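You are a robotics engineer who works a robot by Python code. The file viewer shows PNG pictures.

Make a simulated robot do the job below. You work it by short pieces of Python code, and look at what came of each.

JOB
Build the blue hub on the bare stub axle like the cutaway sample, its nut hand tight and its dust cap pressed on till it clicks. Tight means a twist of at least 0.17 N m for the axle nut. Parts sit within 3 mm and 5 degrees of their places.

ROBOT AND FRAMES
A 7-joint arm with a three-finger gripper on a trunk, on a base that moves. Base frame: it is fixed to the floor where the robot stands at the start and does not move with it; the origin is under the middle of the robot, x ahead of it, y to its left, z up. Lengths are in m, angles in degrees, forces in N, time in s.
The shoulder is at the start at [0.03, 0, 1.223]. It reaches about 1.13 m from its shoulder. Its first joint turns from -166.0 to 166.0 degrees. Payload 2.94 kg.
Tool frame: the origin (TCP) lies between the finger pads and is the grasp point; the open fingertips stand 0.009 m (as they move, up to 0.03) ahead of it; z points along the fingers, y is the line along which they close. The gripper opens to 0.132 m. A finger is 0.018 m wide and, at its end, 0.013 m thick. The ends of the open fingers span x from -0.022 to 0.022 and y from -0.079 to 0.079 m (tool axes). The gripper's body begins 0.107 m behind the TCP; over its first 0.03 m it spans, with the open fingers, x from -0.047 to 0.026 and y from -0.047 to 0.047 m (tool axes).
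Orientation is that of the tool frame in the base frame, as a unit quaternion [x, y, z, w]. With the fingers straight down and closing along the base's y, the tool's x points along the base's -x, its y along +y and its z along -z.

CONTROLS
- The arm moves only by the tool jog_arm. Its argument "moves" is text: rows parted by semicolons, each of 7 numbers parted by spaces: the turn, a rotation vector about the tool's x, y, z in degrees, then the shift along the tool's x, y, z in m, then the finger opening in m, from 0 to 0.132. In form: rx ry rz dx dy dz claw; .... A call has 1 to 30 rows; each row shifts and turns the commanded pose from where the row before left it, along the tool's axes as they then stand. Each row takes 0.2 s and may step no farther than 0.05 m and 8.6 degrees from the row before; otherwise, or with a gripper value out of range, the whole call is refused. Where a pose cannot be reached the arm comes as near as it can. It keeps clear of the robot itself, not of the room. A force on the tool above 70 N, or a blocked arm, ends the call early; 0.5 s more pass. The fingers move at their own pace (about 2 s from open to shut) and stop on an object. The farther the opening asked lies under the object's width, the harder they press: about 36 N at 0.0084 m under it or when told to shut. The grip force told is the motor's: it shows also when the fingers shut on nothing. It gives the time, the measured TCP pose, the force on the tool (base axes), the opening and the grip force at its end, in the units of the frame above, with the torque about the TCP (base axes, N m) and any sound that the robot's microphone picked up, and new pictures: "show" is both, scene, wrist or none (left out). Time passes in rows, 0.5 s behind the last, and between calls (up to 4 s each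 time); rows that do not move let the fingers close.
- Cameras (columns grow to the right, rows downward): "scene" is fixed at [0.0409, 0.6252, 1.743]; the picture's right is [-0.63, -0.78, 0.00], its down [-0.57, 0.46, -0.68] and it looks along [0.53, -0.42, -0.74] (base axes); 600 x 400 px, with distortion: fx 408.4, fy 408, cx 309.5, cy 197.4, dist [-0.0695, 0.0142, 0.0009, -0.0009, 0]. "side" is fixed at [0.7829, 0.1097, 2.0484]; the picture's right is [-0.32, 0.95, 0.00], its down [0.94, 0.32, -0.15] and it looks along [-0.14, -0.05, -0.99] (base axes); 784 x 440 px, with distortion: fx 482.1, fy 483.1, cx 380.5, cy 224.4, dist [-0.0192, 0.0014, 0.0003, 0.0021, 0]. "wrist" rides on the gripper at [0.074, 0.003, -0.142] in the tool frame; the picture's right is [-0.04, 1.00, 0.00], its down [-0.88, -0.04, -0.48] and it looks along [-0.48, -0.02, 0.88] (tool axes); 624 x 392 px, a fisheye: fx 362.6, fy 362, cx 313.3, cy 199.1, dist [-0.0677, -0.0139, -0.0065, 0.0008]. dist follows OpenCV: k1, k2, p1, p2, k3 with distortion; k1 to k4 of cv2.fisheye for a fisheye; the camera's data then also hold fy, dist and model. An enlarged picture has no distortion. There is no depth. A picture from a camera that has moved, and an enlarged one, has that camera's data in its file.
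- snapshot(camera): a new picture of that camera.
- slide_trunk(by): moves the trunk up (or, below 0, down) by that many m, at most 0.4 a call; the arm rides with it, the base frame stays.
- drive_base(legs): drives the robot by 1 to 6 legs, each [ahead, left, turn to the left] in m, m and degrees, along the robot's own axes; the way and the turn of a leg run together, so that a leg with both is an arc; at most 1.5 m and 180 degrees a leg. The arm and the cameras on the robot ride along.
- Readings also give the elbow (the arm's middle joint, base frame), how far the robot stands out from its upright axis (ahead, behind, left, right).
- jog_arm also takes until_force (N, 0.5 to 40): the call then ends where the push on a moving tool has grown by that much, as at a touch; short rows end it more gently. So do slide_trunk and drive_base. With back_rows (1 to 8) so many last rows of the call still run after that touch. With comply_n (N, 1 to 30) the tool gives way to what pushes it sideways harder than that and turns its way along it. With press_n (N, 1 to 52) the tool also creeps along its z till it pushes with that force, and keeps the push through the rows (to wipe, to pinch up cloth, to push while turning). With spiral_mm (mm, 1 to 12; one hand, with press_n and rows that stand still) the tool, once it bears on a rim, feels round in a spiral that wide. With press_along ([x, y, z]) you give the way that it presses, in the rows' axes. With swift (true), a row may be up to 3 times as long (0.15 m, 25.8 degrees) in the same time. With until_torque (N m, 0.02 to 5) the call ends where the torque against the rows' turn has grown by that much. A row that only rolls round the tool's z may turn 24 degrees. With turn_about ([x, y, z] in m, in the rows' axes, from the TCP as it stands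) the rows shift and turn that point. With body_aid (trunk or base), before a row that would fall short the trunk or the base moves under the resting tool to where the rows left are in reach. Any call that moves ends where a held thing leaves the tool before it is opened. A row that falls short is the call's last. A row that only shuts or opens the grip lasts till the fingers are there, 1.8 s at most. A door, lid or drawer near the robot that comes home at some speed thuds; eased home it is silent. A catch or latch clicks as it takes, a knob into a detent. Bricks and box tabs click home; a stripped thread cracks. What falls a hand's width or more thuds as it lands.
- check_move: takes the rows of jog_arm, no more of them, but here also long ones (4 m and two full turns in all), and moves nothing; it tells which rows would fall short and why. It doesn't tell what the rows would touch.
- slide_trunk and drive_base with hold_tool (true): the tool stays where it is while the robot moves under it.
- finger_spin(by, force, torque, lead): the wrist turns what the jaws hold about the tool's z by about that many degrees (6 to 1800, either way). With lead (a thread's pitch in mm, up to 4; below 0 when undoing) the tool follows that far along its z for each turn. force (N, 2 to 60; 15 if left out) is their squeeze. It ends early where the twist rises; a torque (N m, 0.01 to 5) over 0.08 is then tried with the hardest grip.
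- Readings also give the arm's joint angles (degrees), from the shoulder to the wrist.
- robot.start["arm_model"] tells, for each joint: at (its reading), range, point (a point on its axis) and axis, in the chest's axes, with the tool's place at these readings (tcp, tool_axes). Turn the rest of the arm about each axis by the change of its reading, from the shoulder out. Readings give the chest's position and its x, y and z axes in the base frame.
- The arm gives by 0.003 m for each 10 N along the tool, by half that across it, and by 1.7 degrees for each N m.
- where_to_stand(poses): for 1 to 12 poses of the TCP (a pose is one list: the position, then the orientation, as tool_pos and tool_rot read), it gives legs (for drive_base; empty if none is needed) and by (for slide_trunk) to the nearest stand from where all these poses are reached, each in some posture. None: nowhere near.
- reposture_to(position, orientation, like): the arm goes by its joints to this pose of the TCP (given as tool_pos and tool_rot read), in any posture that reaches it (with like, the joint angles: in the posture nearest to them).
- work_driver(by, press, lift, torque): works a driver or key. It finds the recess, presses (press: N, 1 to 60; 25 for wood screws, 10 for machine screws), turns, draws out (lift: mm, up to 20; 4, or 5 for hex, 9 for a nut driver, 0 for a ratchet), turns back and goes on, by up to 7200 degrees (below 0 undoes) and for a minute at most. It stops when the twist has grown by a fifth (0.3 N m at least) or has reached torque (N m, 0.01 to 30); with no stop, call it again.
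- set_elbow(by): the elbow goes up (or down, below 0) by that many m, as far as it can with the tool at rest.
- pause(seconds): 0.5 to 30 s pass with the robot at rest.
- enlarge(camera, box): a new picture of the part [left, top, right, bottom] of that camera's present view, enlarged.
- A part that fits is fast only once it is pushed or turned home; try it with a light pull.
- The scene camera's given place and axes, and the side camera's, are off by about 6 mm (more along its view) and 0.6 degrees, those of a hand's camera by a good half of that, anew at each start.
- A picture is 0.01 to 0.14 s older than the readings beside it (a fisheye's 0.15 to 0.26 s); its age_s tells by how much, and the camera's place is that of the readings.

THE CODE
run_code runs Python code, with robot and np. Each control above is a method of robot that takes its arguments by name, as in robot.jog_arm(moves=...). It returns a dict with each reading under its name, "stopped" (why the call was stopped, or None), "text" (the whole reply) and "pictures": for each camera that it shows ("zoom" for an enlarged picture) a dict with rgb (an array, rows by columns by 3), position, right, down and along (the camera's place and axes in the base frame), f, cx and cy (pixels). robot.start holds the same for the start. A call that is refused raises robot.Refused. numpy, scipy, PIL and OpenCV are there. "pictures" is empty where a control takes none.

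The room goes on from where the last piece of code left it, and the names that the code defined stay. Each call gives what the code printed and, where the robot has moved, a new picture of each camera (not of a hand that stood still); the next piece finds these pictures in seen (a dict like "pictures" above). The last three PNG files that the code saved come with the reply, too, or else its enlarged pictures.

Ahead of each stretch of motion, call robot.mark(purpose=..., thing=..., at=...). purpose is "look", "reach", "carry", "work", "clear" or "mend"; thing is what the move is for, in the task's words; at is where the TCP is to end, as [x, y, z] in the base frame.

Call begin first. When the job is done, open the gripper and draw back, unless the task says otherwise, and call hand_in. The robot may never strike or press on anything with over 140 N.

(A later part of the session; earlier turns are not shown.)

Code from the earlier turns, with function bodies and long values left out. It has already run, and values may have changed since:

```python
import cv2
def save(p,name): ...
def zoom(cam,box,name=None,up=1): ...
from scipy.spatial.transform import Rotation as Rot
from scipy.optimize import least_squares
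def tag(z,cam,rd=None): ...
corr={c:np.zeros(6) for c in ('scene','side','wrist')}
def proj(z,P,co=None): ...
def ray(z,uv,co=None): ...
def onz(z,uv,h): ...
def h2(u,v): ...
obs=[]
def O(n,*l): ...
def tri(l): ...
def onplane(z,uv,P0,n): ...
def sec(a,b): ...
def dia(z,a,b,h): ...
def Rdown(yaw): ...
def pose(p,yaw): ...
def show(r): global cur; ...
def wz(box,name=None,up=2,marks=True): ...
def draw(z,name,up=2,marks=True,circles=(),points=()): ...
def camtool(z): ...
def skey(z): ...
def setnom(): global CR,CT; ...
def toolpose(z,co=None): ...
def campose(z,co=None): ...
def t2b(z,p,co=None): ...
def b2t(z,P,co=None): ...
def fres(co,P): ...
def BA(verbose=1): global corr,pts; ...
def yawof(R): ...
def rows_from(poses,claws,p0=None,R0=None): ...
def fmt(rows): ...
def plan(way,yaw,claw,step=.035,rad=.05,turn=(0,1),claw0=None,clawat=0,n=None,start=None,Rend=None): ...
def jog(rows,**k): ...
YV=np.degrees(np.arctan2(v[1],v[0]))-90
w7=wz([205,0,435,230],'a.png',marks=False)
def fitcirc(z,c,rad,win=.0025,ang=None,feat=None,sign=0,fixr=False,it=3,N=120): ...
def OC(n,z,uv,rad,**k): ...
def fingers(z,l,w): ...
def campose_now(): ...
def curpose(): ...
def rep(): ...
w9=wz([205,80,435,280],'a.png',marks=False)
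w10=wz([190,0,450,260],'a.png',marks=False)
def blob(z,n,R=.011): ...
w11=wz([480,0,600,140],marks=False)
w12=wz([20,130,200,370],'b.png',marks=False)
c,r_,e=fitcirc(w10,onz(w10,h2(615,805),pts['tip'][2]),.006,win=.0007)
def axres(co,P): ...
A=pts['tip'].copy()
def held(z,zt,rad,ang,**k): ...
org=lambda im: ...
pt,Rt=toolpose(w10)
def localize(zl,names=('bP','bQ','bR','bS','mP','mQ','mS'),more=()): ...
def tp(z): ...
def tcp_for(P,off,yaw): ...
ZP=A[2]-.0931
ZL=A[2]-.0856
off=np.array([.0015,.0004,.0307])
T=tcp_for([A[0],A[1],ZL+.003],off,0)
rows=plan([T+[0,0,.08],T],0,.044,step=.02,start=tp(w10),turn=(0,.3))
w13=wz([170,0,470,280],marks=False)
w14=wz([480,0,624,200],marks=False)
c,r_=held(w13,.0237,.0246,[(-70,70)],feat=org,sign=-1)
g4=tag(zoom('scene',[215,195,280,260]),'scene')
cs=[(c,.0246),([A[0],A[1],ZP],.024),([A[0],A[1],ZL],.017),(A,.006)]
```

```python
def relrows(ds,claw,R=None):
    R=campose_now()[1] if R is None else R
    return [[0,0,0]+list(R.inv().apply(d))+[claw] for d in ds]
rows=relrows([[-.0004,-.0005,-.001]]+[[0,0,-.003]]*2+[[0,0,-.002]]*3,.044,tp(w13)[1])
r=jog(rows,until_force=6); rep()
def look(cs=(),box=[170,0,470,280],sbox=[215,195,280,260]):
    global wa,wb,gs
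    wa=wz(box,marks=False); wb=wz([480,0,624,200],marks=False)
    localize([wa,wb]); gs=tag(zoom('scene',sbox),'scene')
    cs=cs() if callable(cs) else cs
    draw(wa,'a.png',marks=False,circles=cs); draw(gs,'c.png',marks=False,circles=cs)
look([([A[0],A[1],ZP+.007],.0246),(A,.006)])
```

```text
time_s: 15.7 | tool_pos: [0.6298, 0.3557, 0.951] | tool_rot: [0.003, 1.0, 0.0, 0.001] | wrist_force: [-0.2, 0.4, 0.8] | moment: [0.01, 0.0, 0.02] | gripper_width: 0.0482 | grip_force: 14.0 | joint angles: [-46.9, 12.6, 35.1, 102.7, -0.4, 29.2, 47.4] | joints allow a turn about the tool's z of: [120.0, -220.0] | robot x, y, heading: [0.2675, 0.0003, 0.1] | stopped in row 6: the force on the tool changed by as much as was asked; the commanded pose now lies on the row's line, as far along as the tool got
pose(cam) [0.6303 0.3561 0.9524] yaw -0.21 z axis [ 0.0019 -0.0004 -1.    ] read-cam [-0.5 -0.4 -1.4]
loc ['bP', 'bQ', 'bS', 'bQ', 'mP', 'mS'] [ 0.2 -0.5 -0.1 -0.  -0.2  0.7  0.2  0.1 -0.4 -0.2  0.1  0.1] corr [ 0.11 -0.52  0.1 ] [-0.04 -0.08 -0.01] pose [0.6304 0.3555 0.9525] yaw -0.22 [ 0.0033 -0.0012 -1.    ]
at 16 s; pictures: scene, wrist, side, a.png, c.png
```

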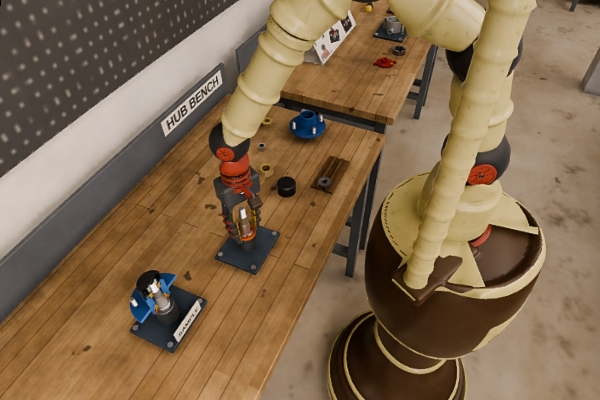

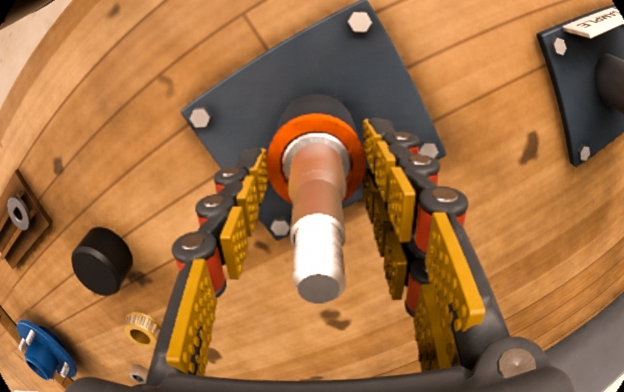

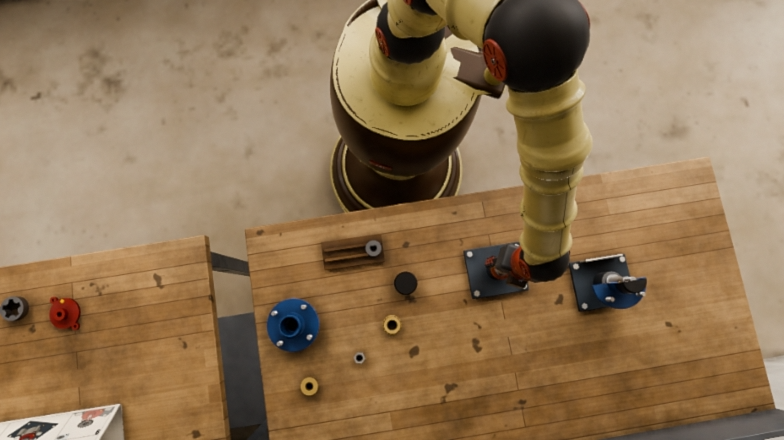

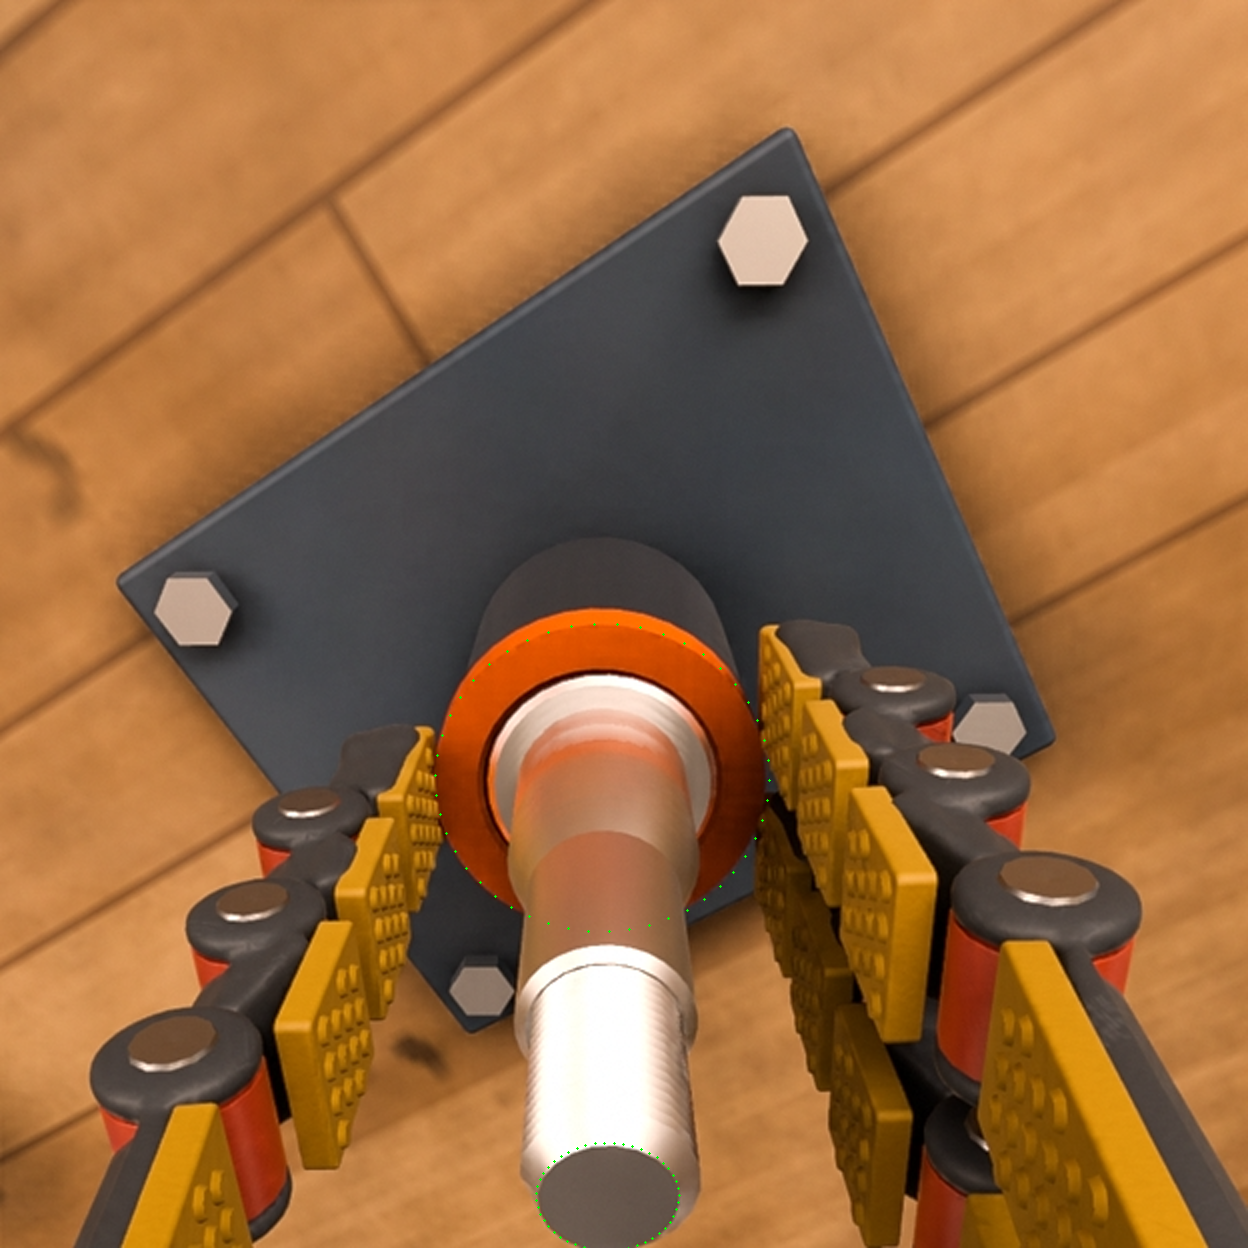

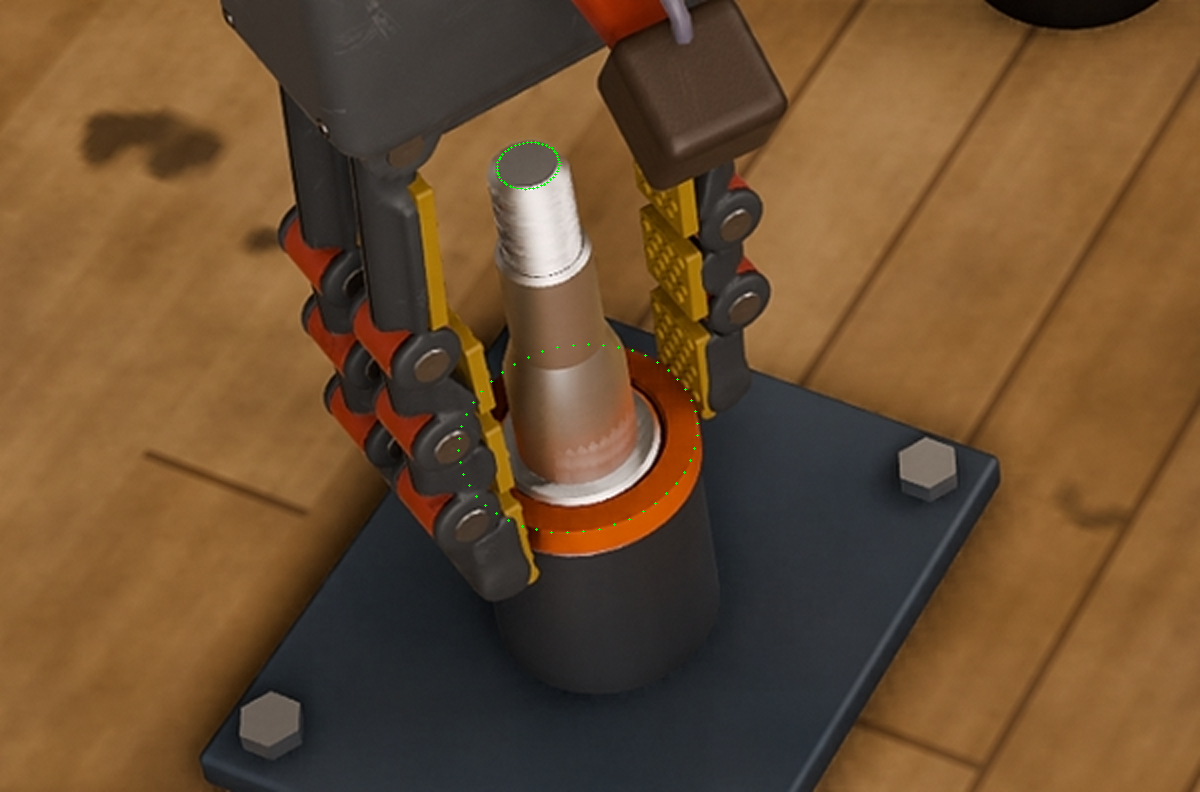

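```python
p,R=tp(wa); B=pts['ib'].copy()
robot.mark(purpose='clear',thing='orange seal',at=[float(p[0]),float(p[1]),float(p[2])])
r=jog([[0,0,0,0,0,0,.062]])
robot.mark(purpose='reach',thing='inner bearing',at=[float(B[0]),float(B[1]),0.892])
rows=plan([[p[0],p[1],1.10],[B[0]-.02,B[1]+.02,1.02],B+[0,0,.08],B+[0,0,.045]],0,.062,step=.045,rad=.045,start=(p,R)); print(len(rows))
def trace(rows,start=None):
    p,R=curpose() if start is None else start; o=[]
    for w in rows: p=p+R.apply(w[3:6]); R=R*Rot.from_rotvec(np.radians(w[:3])); o.append(list(p)+[yawof(R)])
    return np.array(o)
tr=trace(rows,(p,R)); print(tr[:6])
assert all(np.linalg.norm(t[:2]-A[:2])<.005 or t[2]>1.055 or np.linalg.norm(t[:2]-A[:2])>.08 for t in tr)
r=jog(rows); rep()
w15=wz([205,60,435,260],marks=False); gs=tag(zoom('scene',[240,140,300,195]),'scene')
c,r_,e=fitcirc(w15,B,.0125,win=.003); print(c,r_,e,b2t(w15,c),B)
cs=[(c,r_),(c,.0196),(c-[0,0,.016],.023)]
draw(w15,'a.png',marks=False,circles=cs);draw(gs,'c.png',marks=False,circles=[(B,r_),(B,.0196),(B-[0,0,.016],.023)])
```

```text
time_s: 17.3 | tool_pos: [0.6303, 0.3558, 0.9499] | tool_rot: [0.003, 1.0, -0.001, 0.001] | wrist_force: [0.1, -0.1, -0.4] | mean force: [0.0, 0.21, 0.04] | moment: [-0.01, 0.0, -0.02] | gripper_width: 0.0628 | grip_force: 0.1 | joint angles: [-46.9, 12.5, 35.1, 102.8, -0.4, 29.2, 47.5] | joints allow a turn about the tool's z of: [120.0, -220.0] | robot x, y, heading: [0.2675, 0.0003, 0.1]
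15
[[ 0.6304  0.3555  0.9612 -0.2144]
 [ 0.6304  0.3555  0.9822 -0.2051]
 [ 0.6304  0.3555  1.0155 -0.1904]
 [ 0.6304  0.3555  1.0563 -0.1723]
 [ 0.6438  0.3426  1.0889 -0.1542]
 [ 0.6725  0.3152  1.0818 -0.1362]]
time_s: 20.6 | tool_pos: [0.8346, 0.1597, 0.9205] | tool_rot: [-0.002, 1.0, -0.002, -0.003] | wrist_force: [0.3, 0.1, 0.6] | moment: [0.01, -0.01, 0.0] | gripper_width: 0.0628 | grip_force: 0.1 | joint angles: [-16.5, 23.5, 32.9, 90.8, -0.1, 32.7, 16.3] | joints allow a turn about the tool's z of: [150.0, -180.0] | robot x, y, heading: [0.2675, 0.0003, 0.1]
pose(cam) [0.8336 0.1608 0.9202] yaw 0.18 z axis [-0.0047 -0.0026 -1.    ] read-cam [ 1.  -1.1  0.3]
[0.8346 0.1597 0.876 ] 0.012559468388961752 2.5572917890168134e-06 [-0.0011 -0.0009  0.0442] [0.836  0.1579 0.876 ]
at 21 s; pictures: scene, wrist, side, a.png, c.png
```

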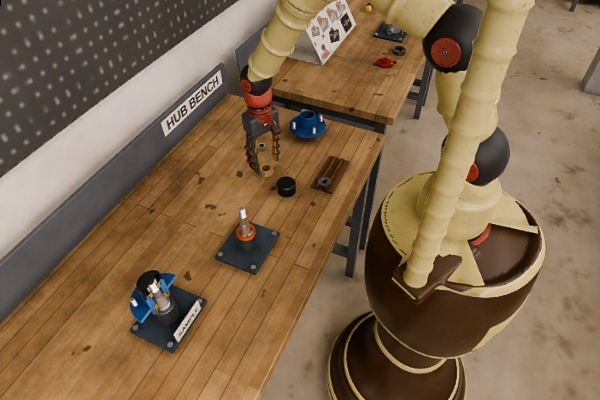

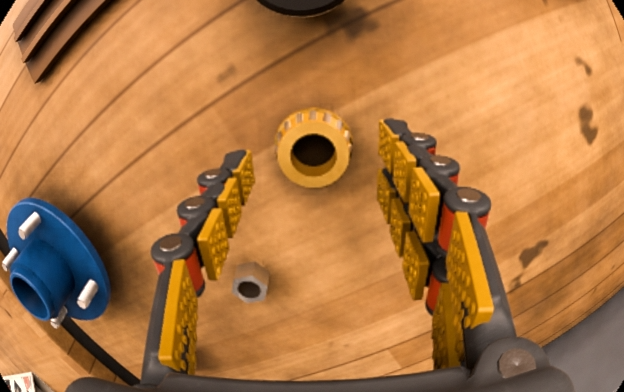

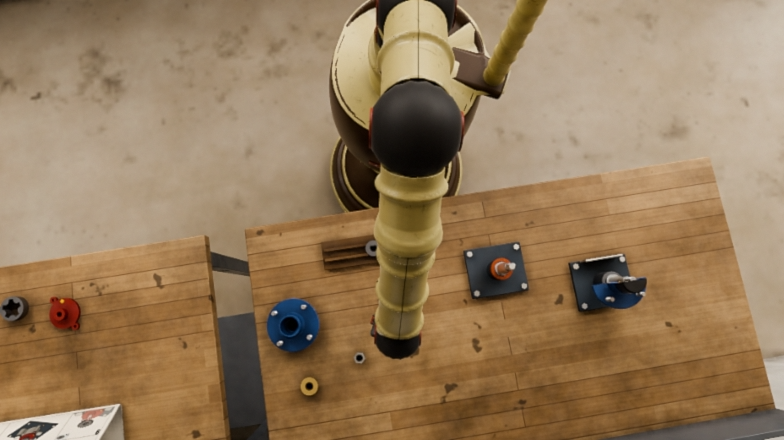

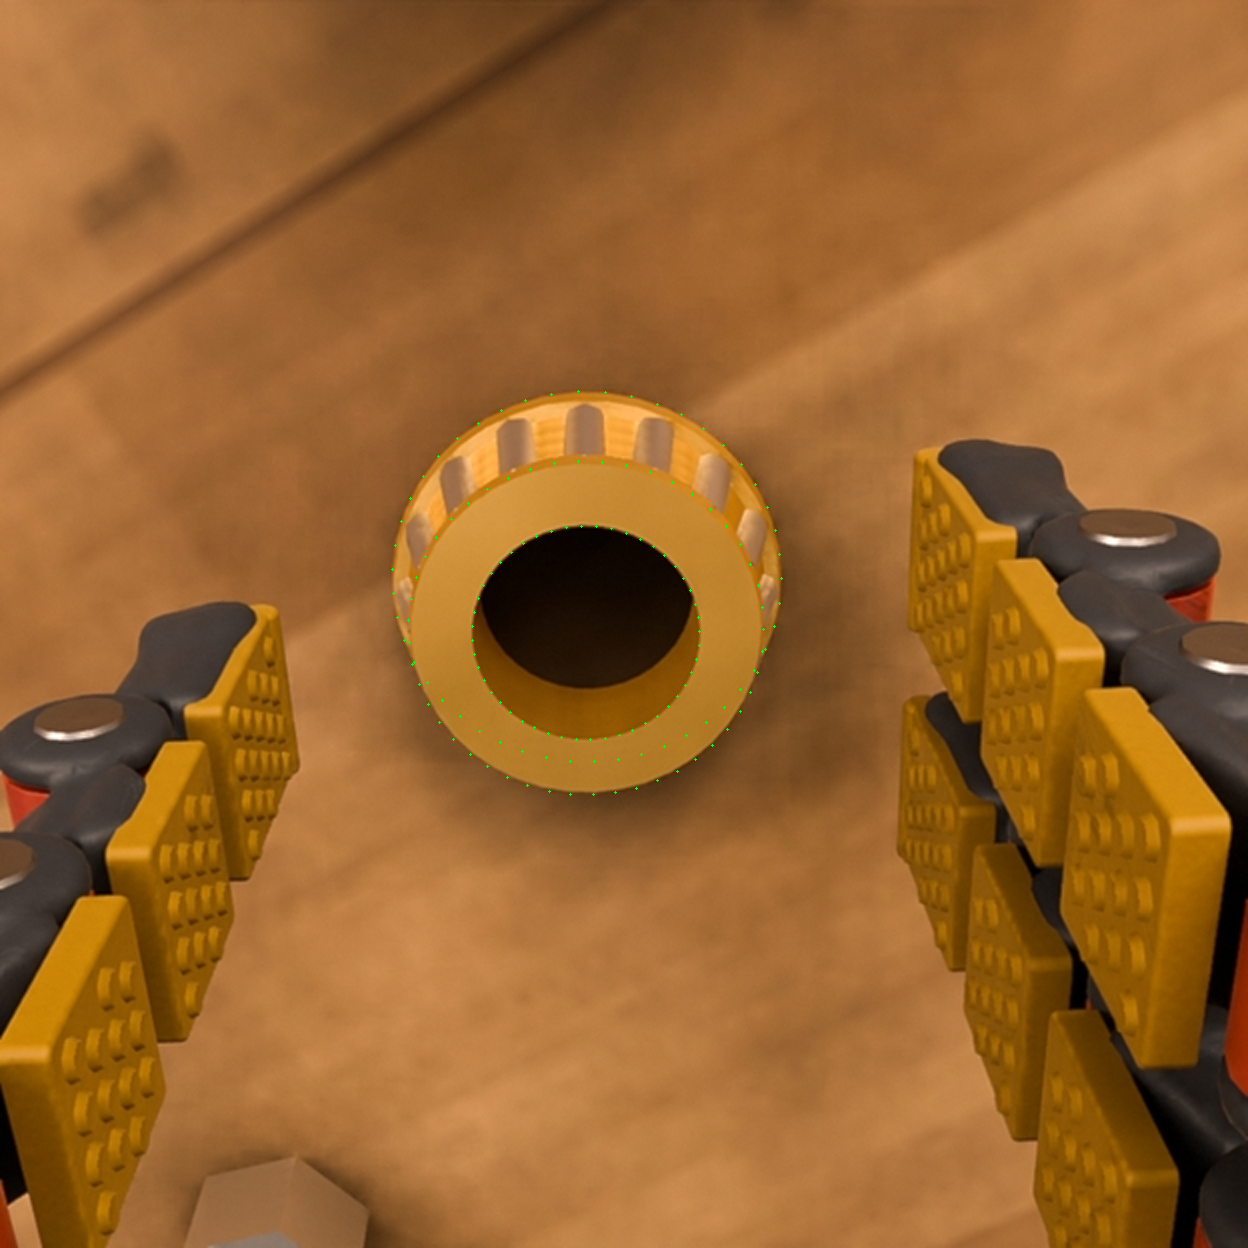

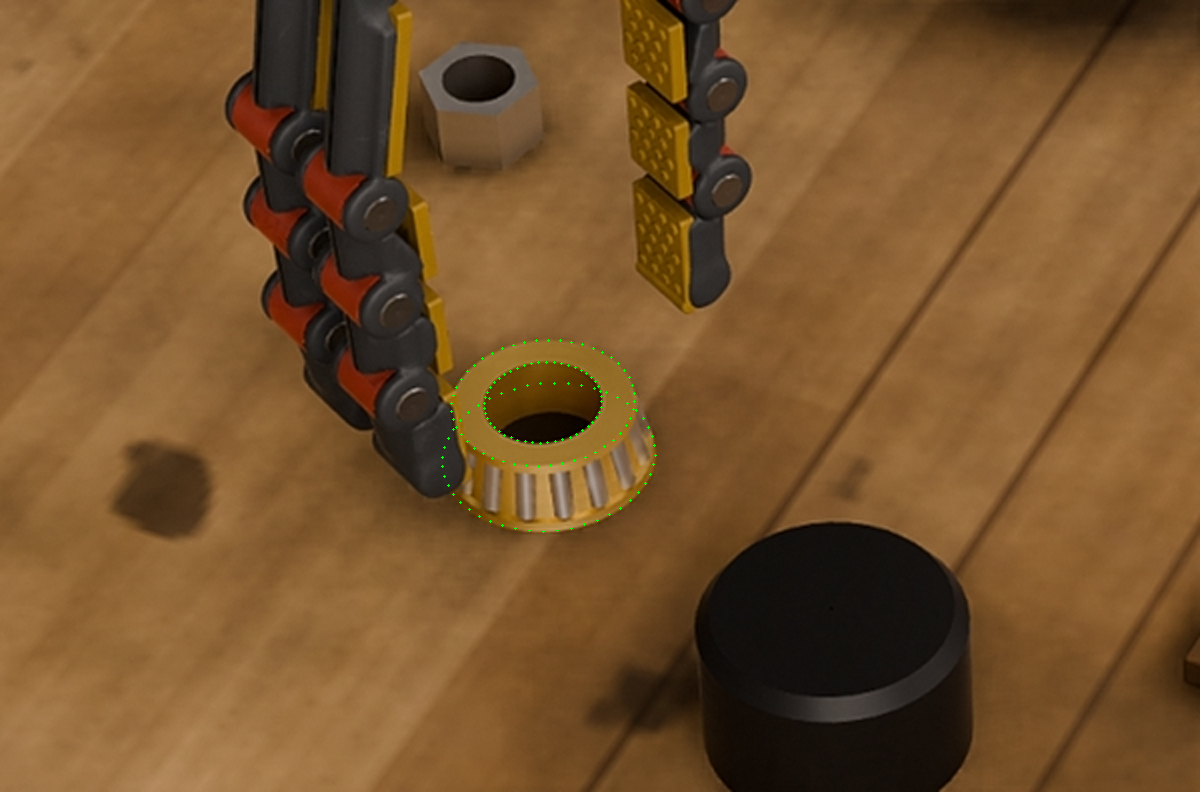

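```python
T=tcp_for(c,[.0005,.0002,.0153],0)
rows=plan([T],0,.062,step=.014,start=tp(w15))+[[0,0,0,0,0,0,.039]]*2
r=jog(rows); rep()
w16=wz([225,80,405,240],marks=False); gs=tag(zoom('scene',[240,140,300,195]),'scene')
c,r_=held(w16,.0153,.01255,[(0,357)])
draw(w16,'a.png',marks=False,circles=[(c,r_),(c,.0196),(c-[0,0,.016],.023)]);draw(gs,'c.png',marks=False,circles=[(B,r_),(B,.0196),(B-[0,0,.016],.023)])
```

```text
time_s: 22.7 | tool_pos: [0.8365, 0.1564, 0.8914] | tool_rot: [0.003, 1.0, 0.001, 0.0] | wrist_force: [1.1, -0.2, 0.6] | mean force: [0.49, -0.52, -0.23] | moment: [0.03, 0.03, 0.0] | gripper_width: 0.044 | grip_force: 16.8 | joint angles: [-16.1, 26.1, 34.0, 89.6, 0.4, 30.0, 16.0] | joints allow a turn about the tool's z of: [150.0, -180.0] | robot x, y, heading: [0.2675, 0.0003, 0.1]
pose(cam) [0.8364 0.1577 0.8927] yaw -0.28 z axis [-0.0003  0.0041 -1.    ] read-cam [ 0.1 -1.3 -1.3]
held [0.8352 0.1582 0.8774] dia 25.19 err 0.02 tool [ 1.19  0.44 15.3 ]
at 23 s; pictures: scene, wrist, side, a.png, c.png
```

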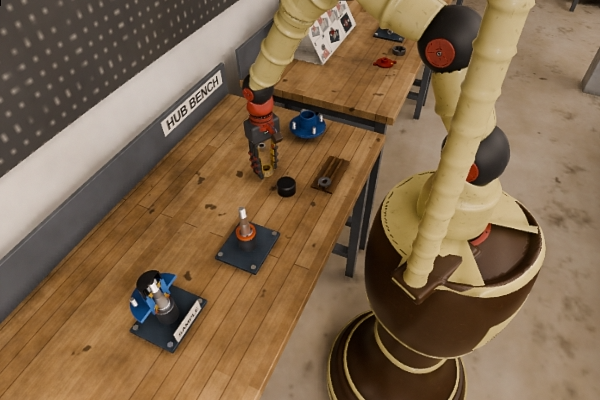

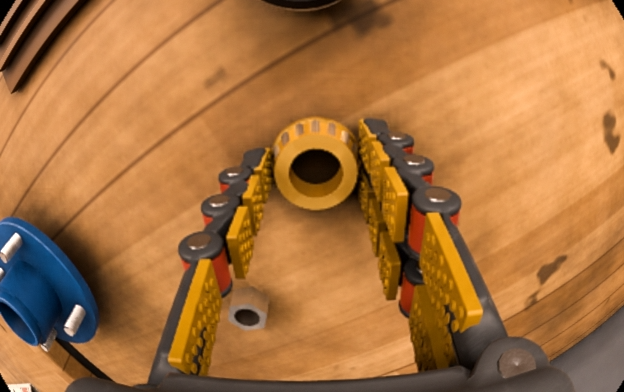

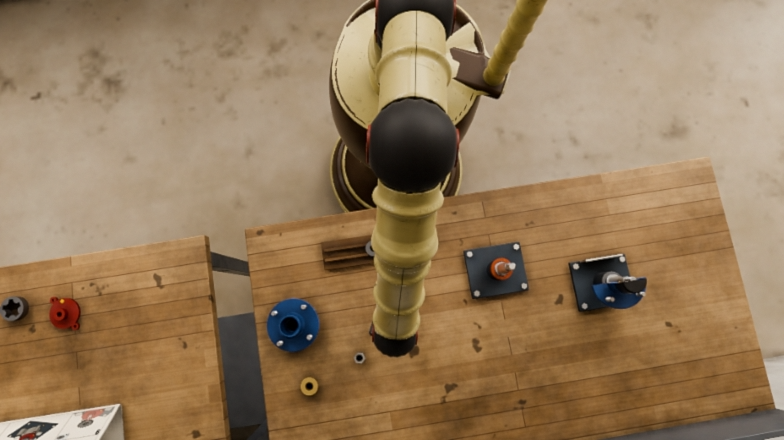

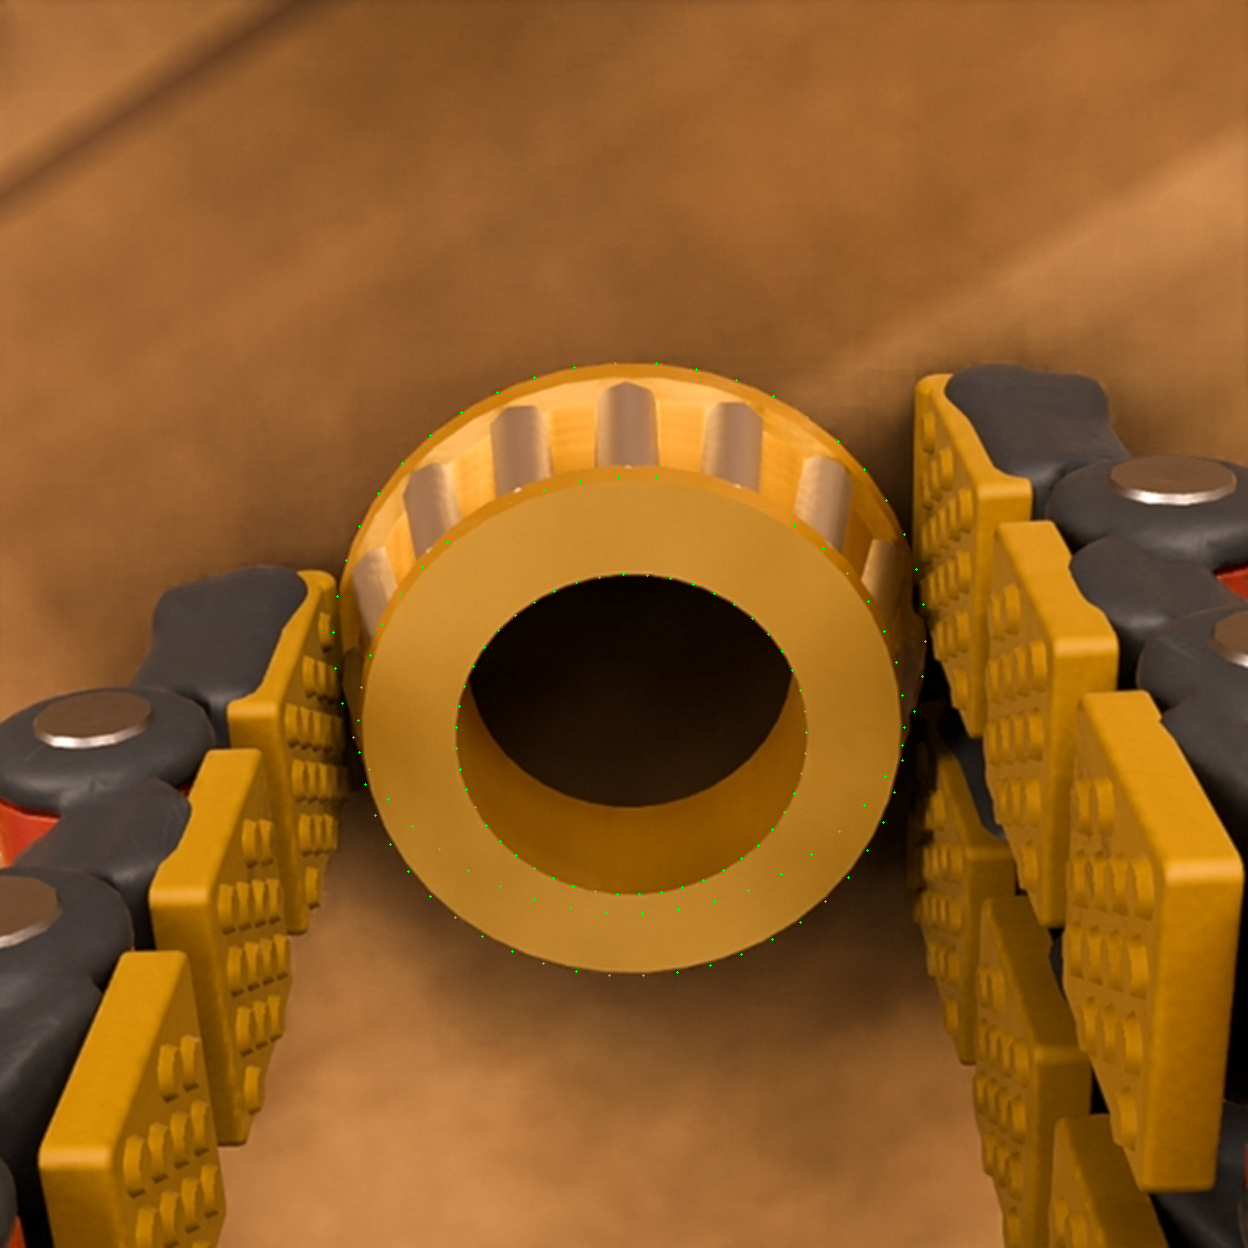

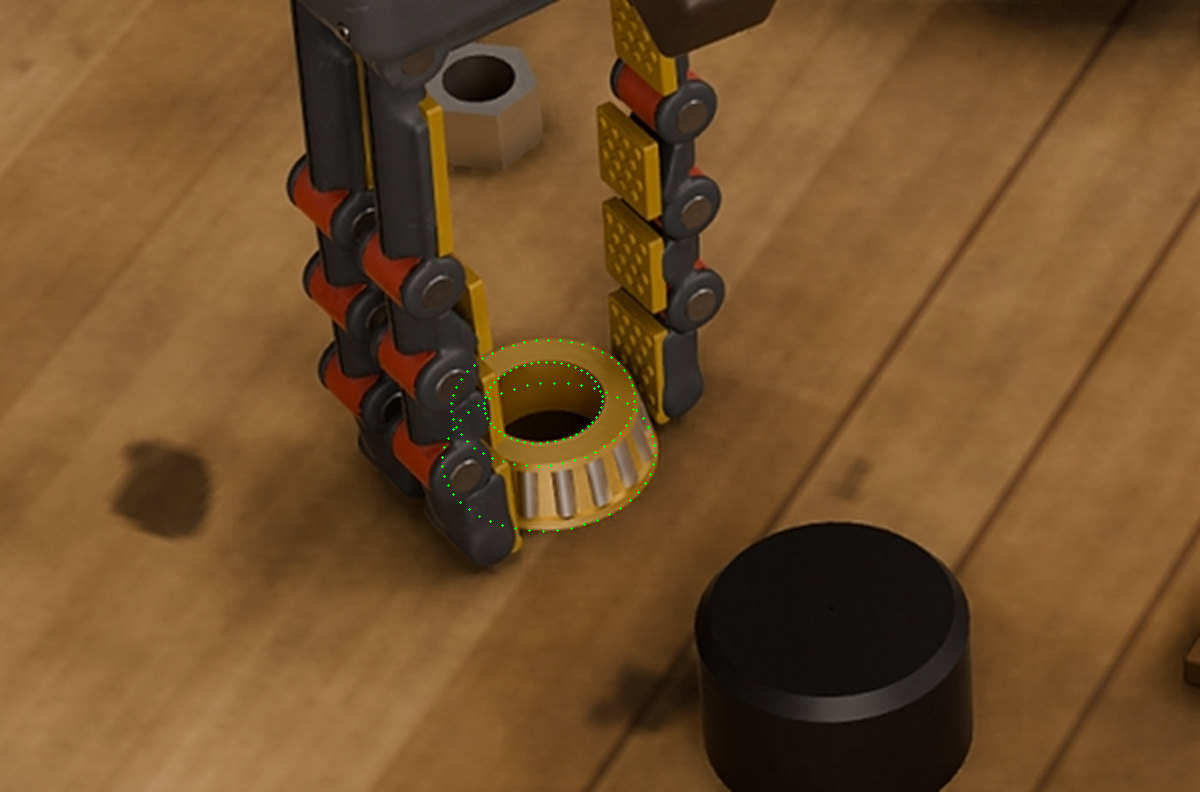

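```python
Rc=Rdown(0)
seq=[(Rot.from_quat([0,1,0,-.002]),YV,w7),(tp(w7)[1],YV,w9),(tp(w9)[1],0,w10),(tp(w10)[1],0,w13),(tp(wa)[1],0,w15),(tp(w15)[1],0,w16)]
for Rm,y,z in seq:
    Rc=Rc*Rm.inv()*Rdown(y); print('cmd',Rc.apply([0,0,1]),round(yawof(Rc),2),'meas',tp(z)[1].apply([0,0,1]),round(yawof(tp(z)[1]),2))
```

```text
cmd [ 0.004 -0.    -1.   ] -62.26 meas [-0.0006 -0.0004 -1.    ] -62.1
cmd [ 0.0046  0.0004 -1.    ] -62.41 meas [-0.0017  0.0047 -1.    ] -62.67
cmd [ 0.0063 -0.0043 -1.    ] 0.25 meas [ 0.0032 -0.0038 -1.    ] 0.25
cmd [ 0.003  -0.0004 -1.    ] 0.0 meas [ 0.0045 -0.0015 -1.    ] -0.24
cmd [-0.0003  0.0007 -1.    ] 0.22 meas [-0.0047 -0.0026 -1.    ] 0.18
cmd [ 0.0045  0.0033 -1.    ] 0.04 meas [-0.0003  0.0041 -1.    ] -0.28
at 23 s; pictures: none, as the robot has not moved
```

```python
RC=Rot.from_rotvec([0,.003,0])*Rc; print(RC.apply([0,0,1]))
def jog(rows,**k):
    global RC
    r=show(robot.jog_arm(moves=fmt(rows),**k))
    for w in rows: RC=RC*Rot.from_rotvec(np.radians(w[:3]))
    return r
def here(z=None):
    return (tp(z)[0] if z is not None else (campose_now()[0]+np.array(cur['tool_pos']))/2),RC
off=np.array([.0012,.0004,.0313])
T=tcp_for(A+[0,0,.008],off,0)
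robot.mark(purpose='carry',thing='inner bearing',at=[float(T[0]),float(T[1]),0.961])
p,_=here()
rows=plan([[p[0],p[1],.99],[T[0]+.05,T[1]-.05,1.085],[T[0],T[1],1.085],T],0,.039,step=.04,start=here()); print(len(rows))
r=jog(rows); rep()
def cs():
    global c
    c,r_=held(wa,.0153,.0126,[(0,357)],win=.0015); return [(c,r_),(c,.0196),(c-[0,0,.016],.023),(A,.006)]
look(cs,box=[200,0,440,230],sbox=[215,180,280,245]); print(A)
```

```text
[ 0.0015  0.0033 -1.    ]
14
time_s: 26.0 | tool_pos: [0.6325, 0.3565, 1.0513] | tool_rot: [0.003, 1.0, 0.001, 0.0] | wrist_force: [-0.2, 0.1, -0.9] | moment: [0.0, -0.01, -0.02] | gripper_width: 0.0426 | grip_force: 13.3 | joint angles: [-46.8, 4.6, 30.3, 103.8, 0.2, 40.9, 46.9] | joints allow a turn about the tool's z of: [120.0, -220.0] | robot x, y, heading: [0.2675, 0.0003, 0.1]
pose(cam) [0.6293 0.3575 1.0516] yaw -0.19 z axis [-0.0011  0.0007 -1.    ] read-cam [ 3.2 -1.  -0.3]
loc ['bP', 'bQ', 'bR', 'bQ', 'bR', 'mP', 'mS'] [ 0.  -0.3 -0.2 -0.1 -0.2  0.2  0.3  0.6  0.2  1.   0.1 -0.2  0.1  0.2] corr [ 1.82 -0.29  0.56] [ 0.03 -0.1  -0.1 ] pose [0.6312 0.3572 1.0522] yaw -0.29 [ 0.0006  0.0012 -1.    ]
held [0.6292 0.3575 1.0369] dia 24.85 err 0.03 tool [ 2.01  0.29 15.3 ]
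[0.6294 0.3563 1.0143]
at 26 s; pictures: scene, wrist, side, a.png, c.png
```

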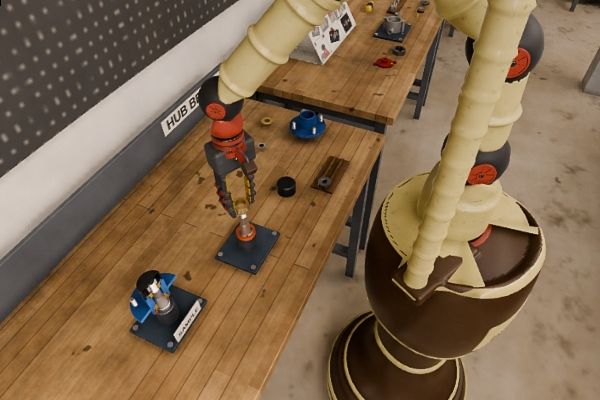

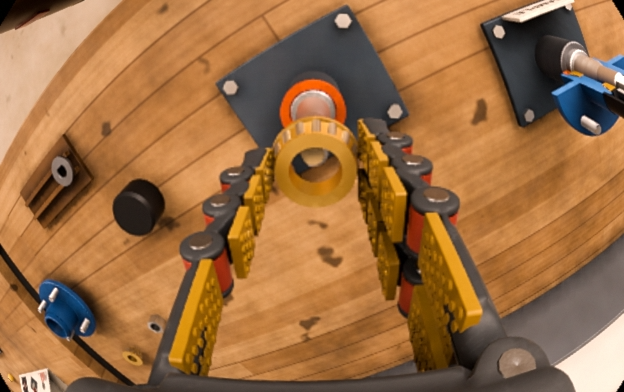

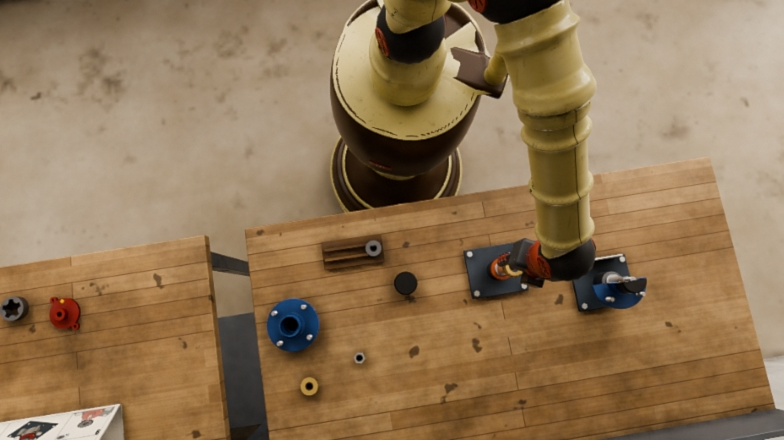

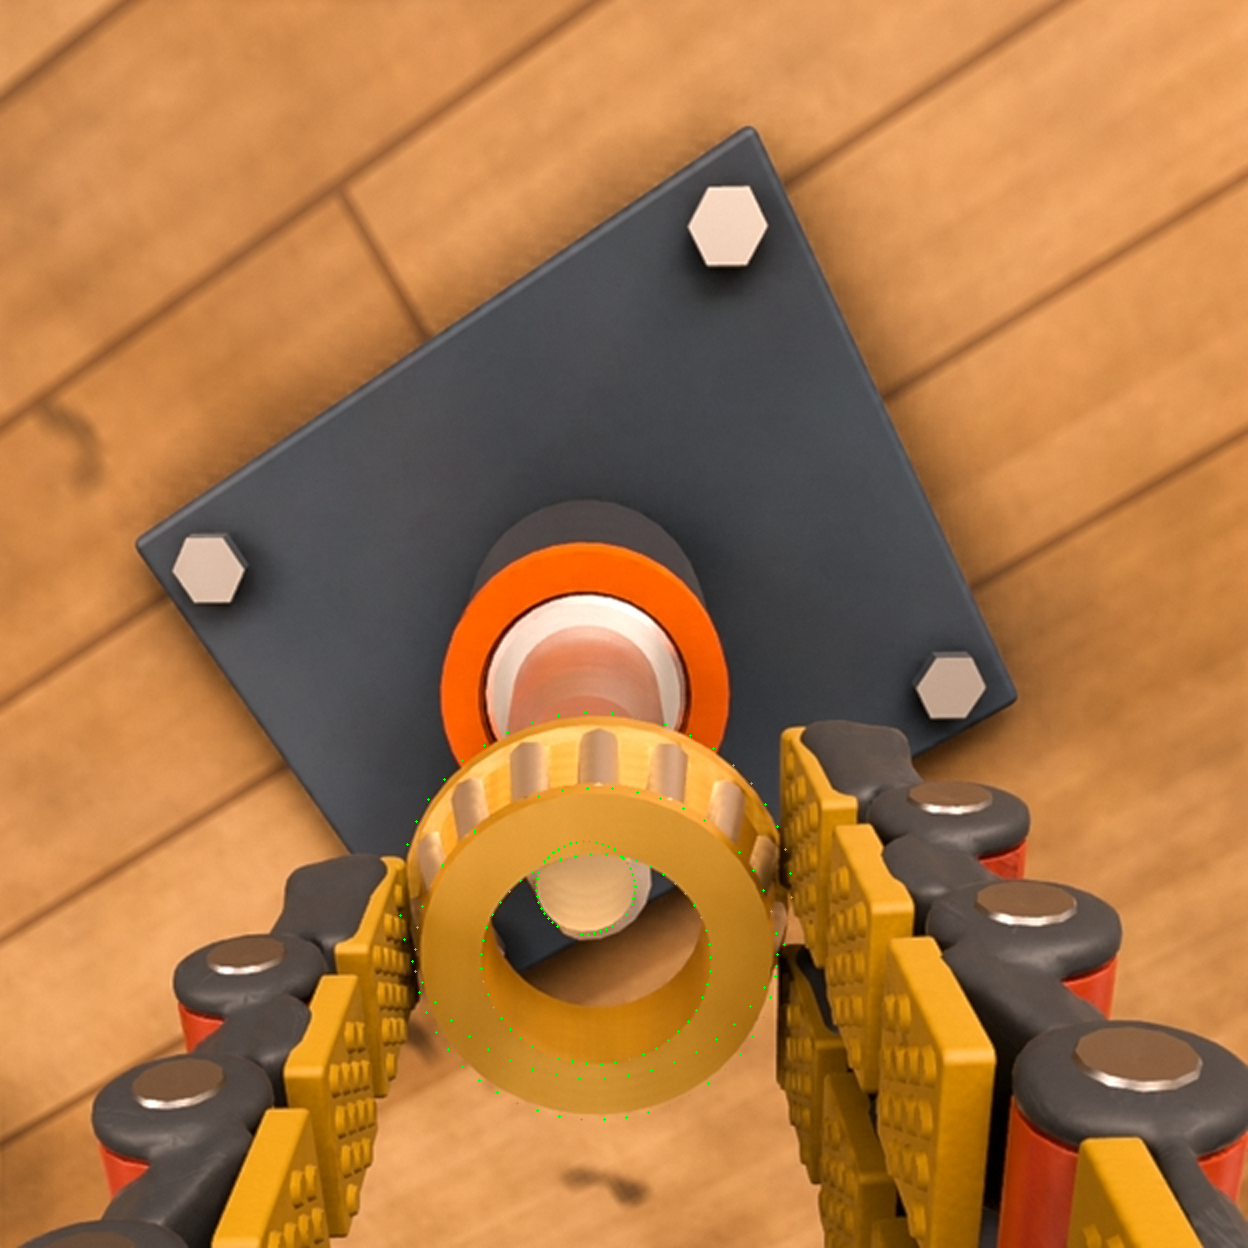

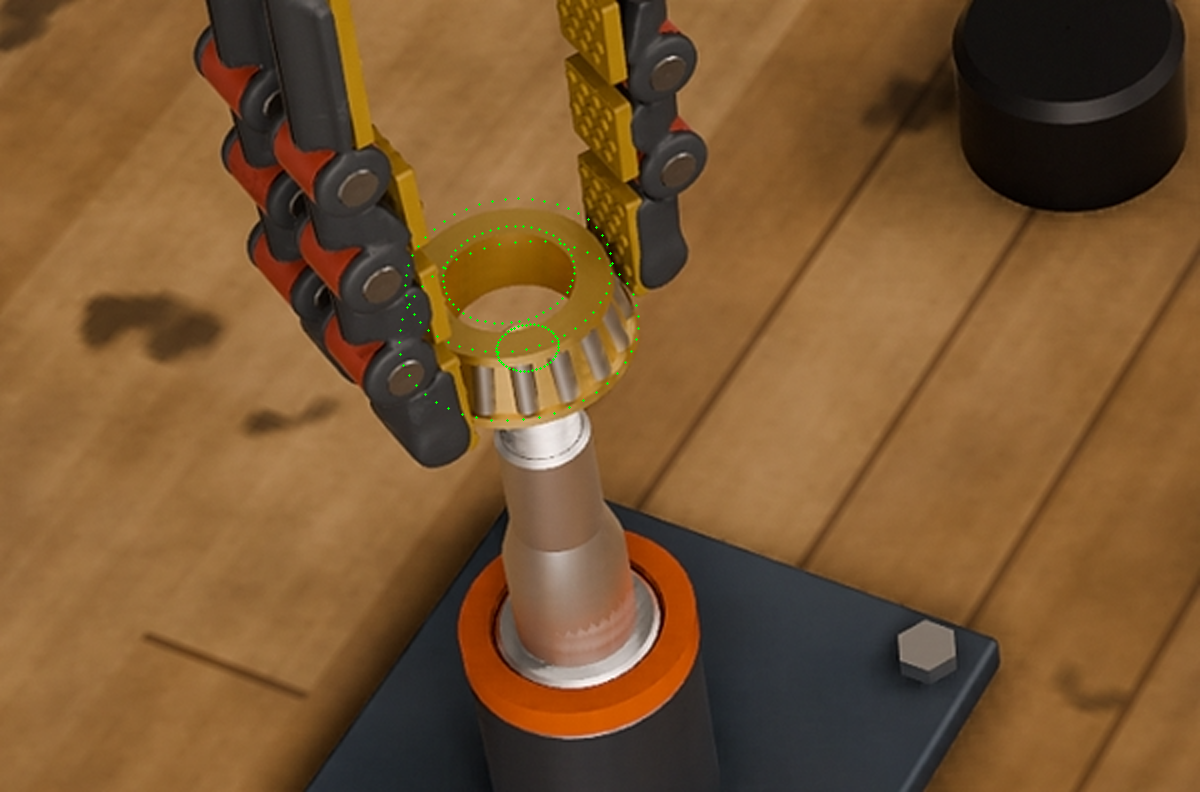

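```python
off=np.array([.0010,.0003,.034])
T=tcp_for([A[0],A[1],.964],off,0)
rows=plan([T+[0,0,.04],T],0,.038,step=.02,start=here(wa))
r=jog(rows)
wa=wz([170,0,470,280],marks=False); wb=wz([480,0,624,200],marks=False); p,R=localize([wa,wb])
d=T-p; print(d)
rows=relrows([[d[0],d[1],-.004]]+[[0,0,-.005]]*5+[[0,0,-.003]]*4,.038,RC)
r=jog(rows,until_force=6); rep()
look([([A[0],A[1],ZL+.0165],.0196),([A[0],A[1],ZL+.0005],.023),(A,.006)])
```

```text
time_s: 27.1 | tool_pos: [0.631, 0.356, 0.9971] | tool_rot: [0.003, 1.0, 0.001, -0.001] | wrist_force: [-0.4, 0.3, -0.7] | moment: [0.0, 0.0, -0.02] | gripper_width: 0.0426 | grip_force: 17.3 | joint angles: [-46.8, 8.3, 33.4, 103.3, 0.2, 34.8, 46.8] | joints allow a turn about the tool's z of: [120.0, -220.0] | robot x, y, heading: [0.2675, 0.0003, 0.1]
loc ['bP', 'bQ', 'bQ', 'mP', 'mS'] [-0.5 -0.4 -0.3 -0.2  0.1  0.7  0.2 -0.3  0.5  0.6] corr [-1.63 -2.2   1.48] [ 0.02  0.06 -0.03] pose [0.6304 0.3561 1.0005] yaw -0.27 [-0.0042 -0.0004 -1.    ]
[ 0.     -0.0001 -0.0025]
time_s: 29.8 | tool_pos: [0.6296, 0.3558, 0.9622] | tool_rot: [0.003, 1.0, 0.002, -0.001] | wrist_force: [1.2, 2.1, -0.1] | moment: [0.03, 0.0, 0.0] | gripper_width: 0.0426 | grip_force: 15.8 | joint angles: [-46.7, 11.0, 35.4, 102.5, 0.4, 30.7, 46.6] | joints allow a turn about the tool's z of: [120.0, -220.0] | robot x, y, heading: [0.2675, 0.0003, 0.1] | stopped in row 10: the force on the tool changed by as much as was asked; the commanded pose now lies on the row's line, as far along as the tool got
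pose(cam) [0.63   0.3568 0.9634] yaw -0.20 z axis [-0.0022  0.0031 -1.    ] read-cam [-0.4 -1.  -1.2]
loc ['bP', 'bQ', 'bR', 'bS', 'bQ', 'bR', 'mP', 'mS'] [ 0.  -0.5 -0.2 -0.1 -0.   0.2  0.   0.5  0.2 -0.1  0.1  0.4 -0.2 -0.4 -0.2  0.3] corr [ 0.03 -1.23  0.64] [-0.05 -0.05 -0.07] pose [0.63   0.3556 0.9641] yaw -0.26 [-0.0014  0.0023 -1.    ]
at 30 s; pictures: scene, wrist, side, a.png, c.png
```

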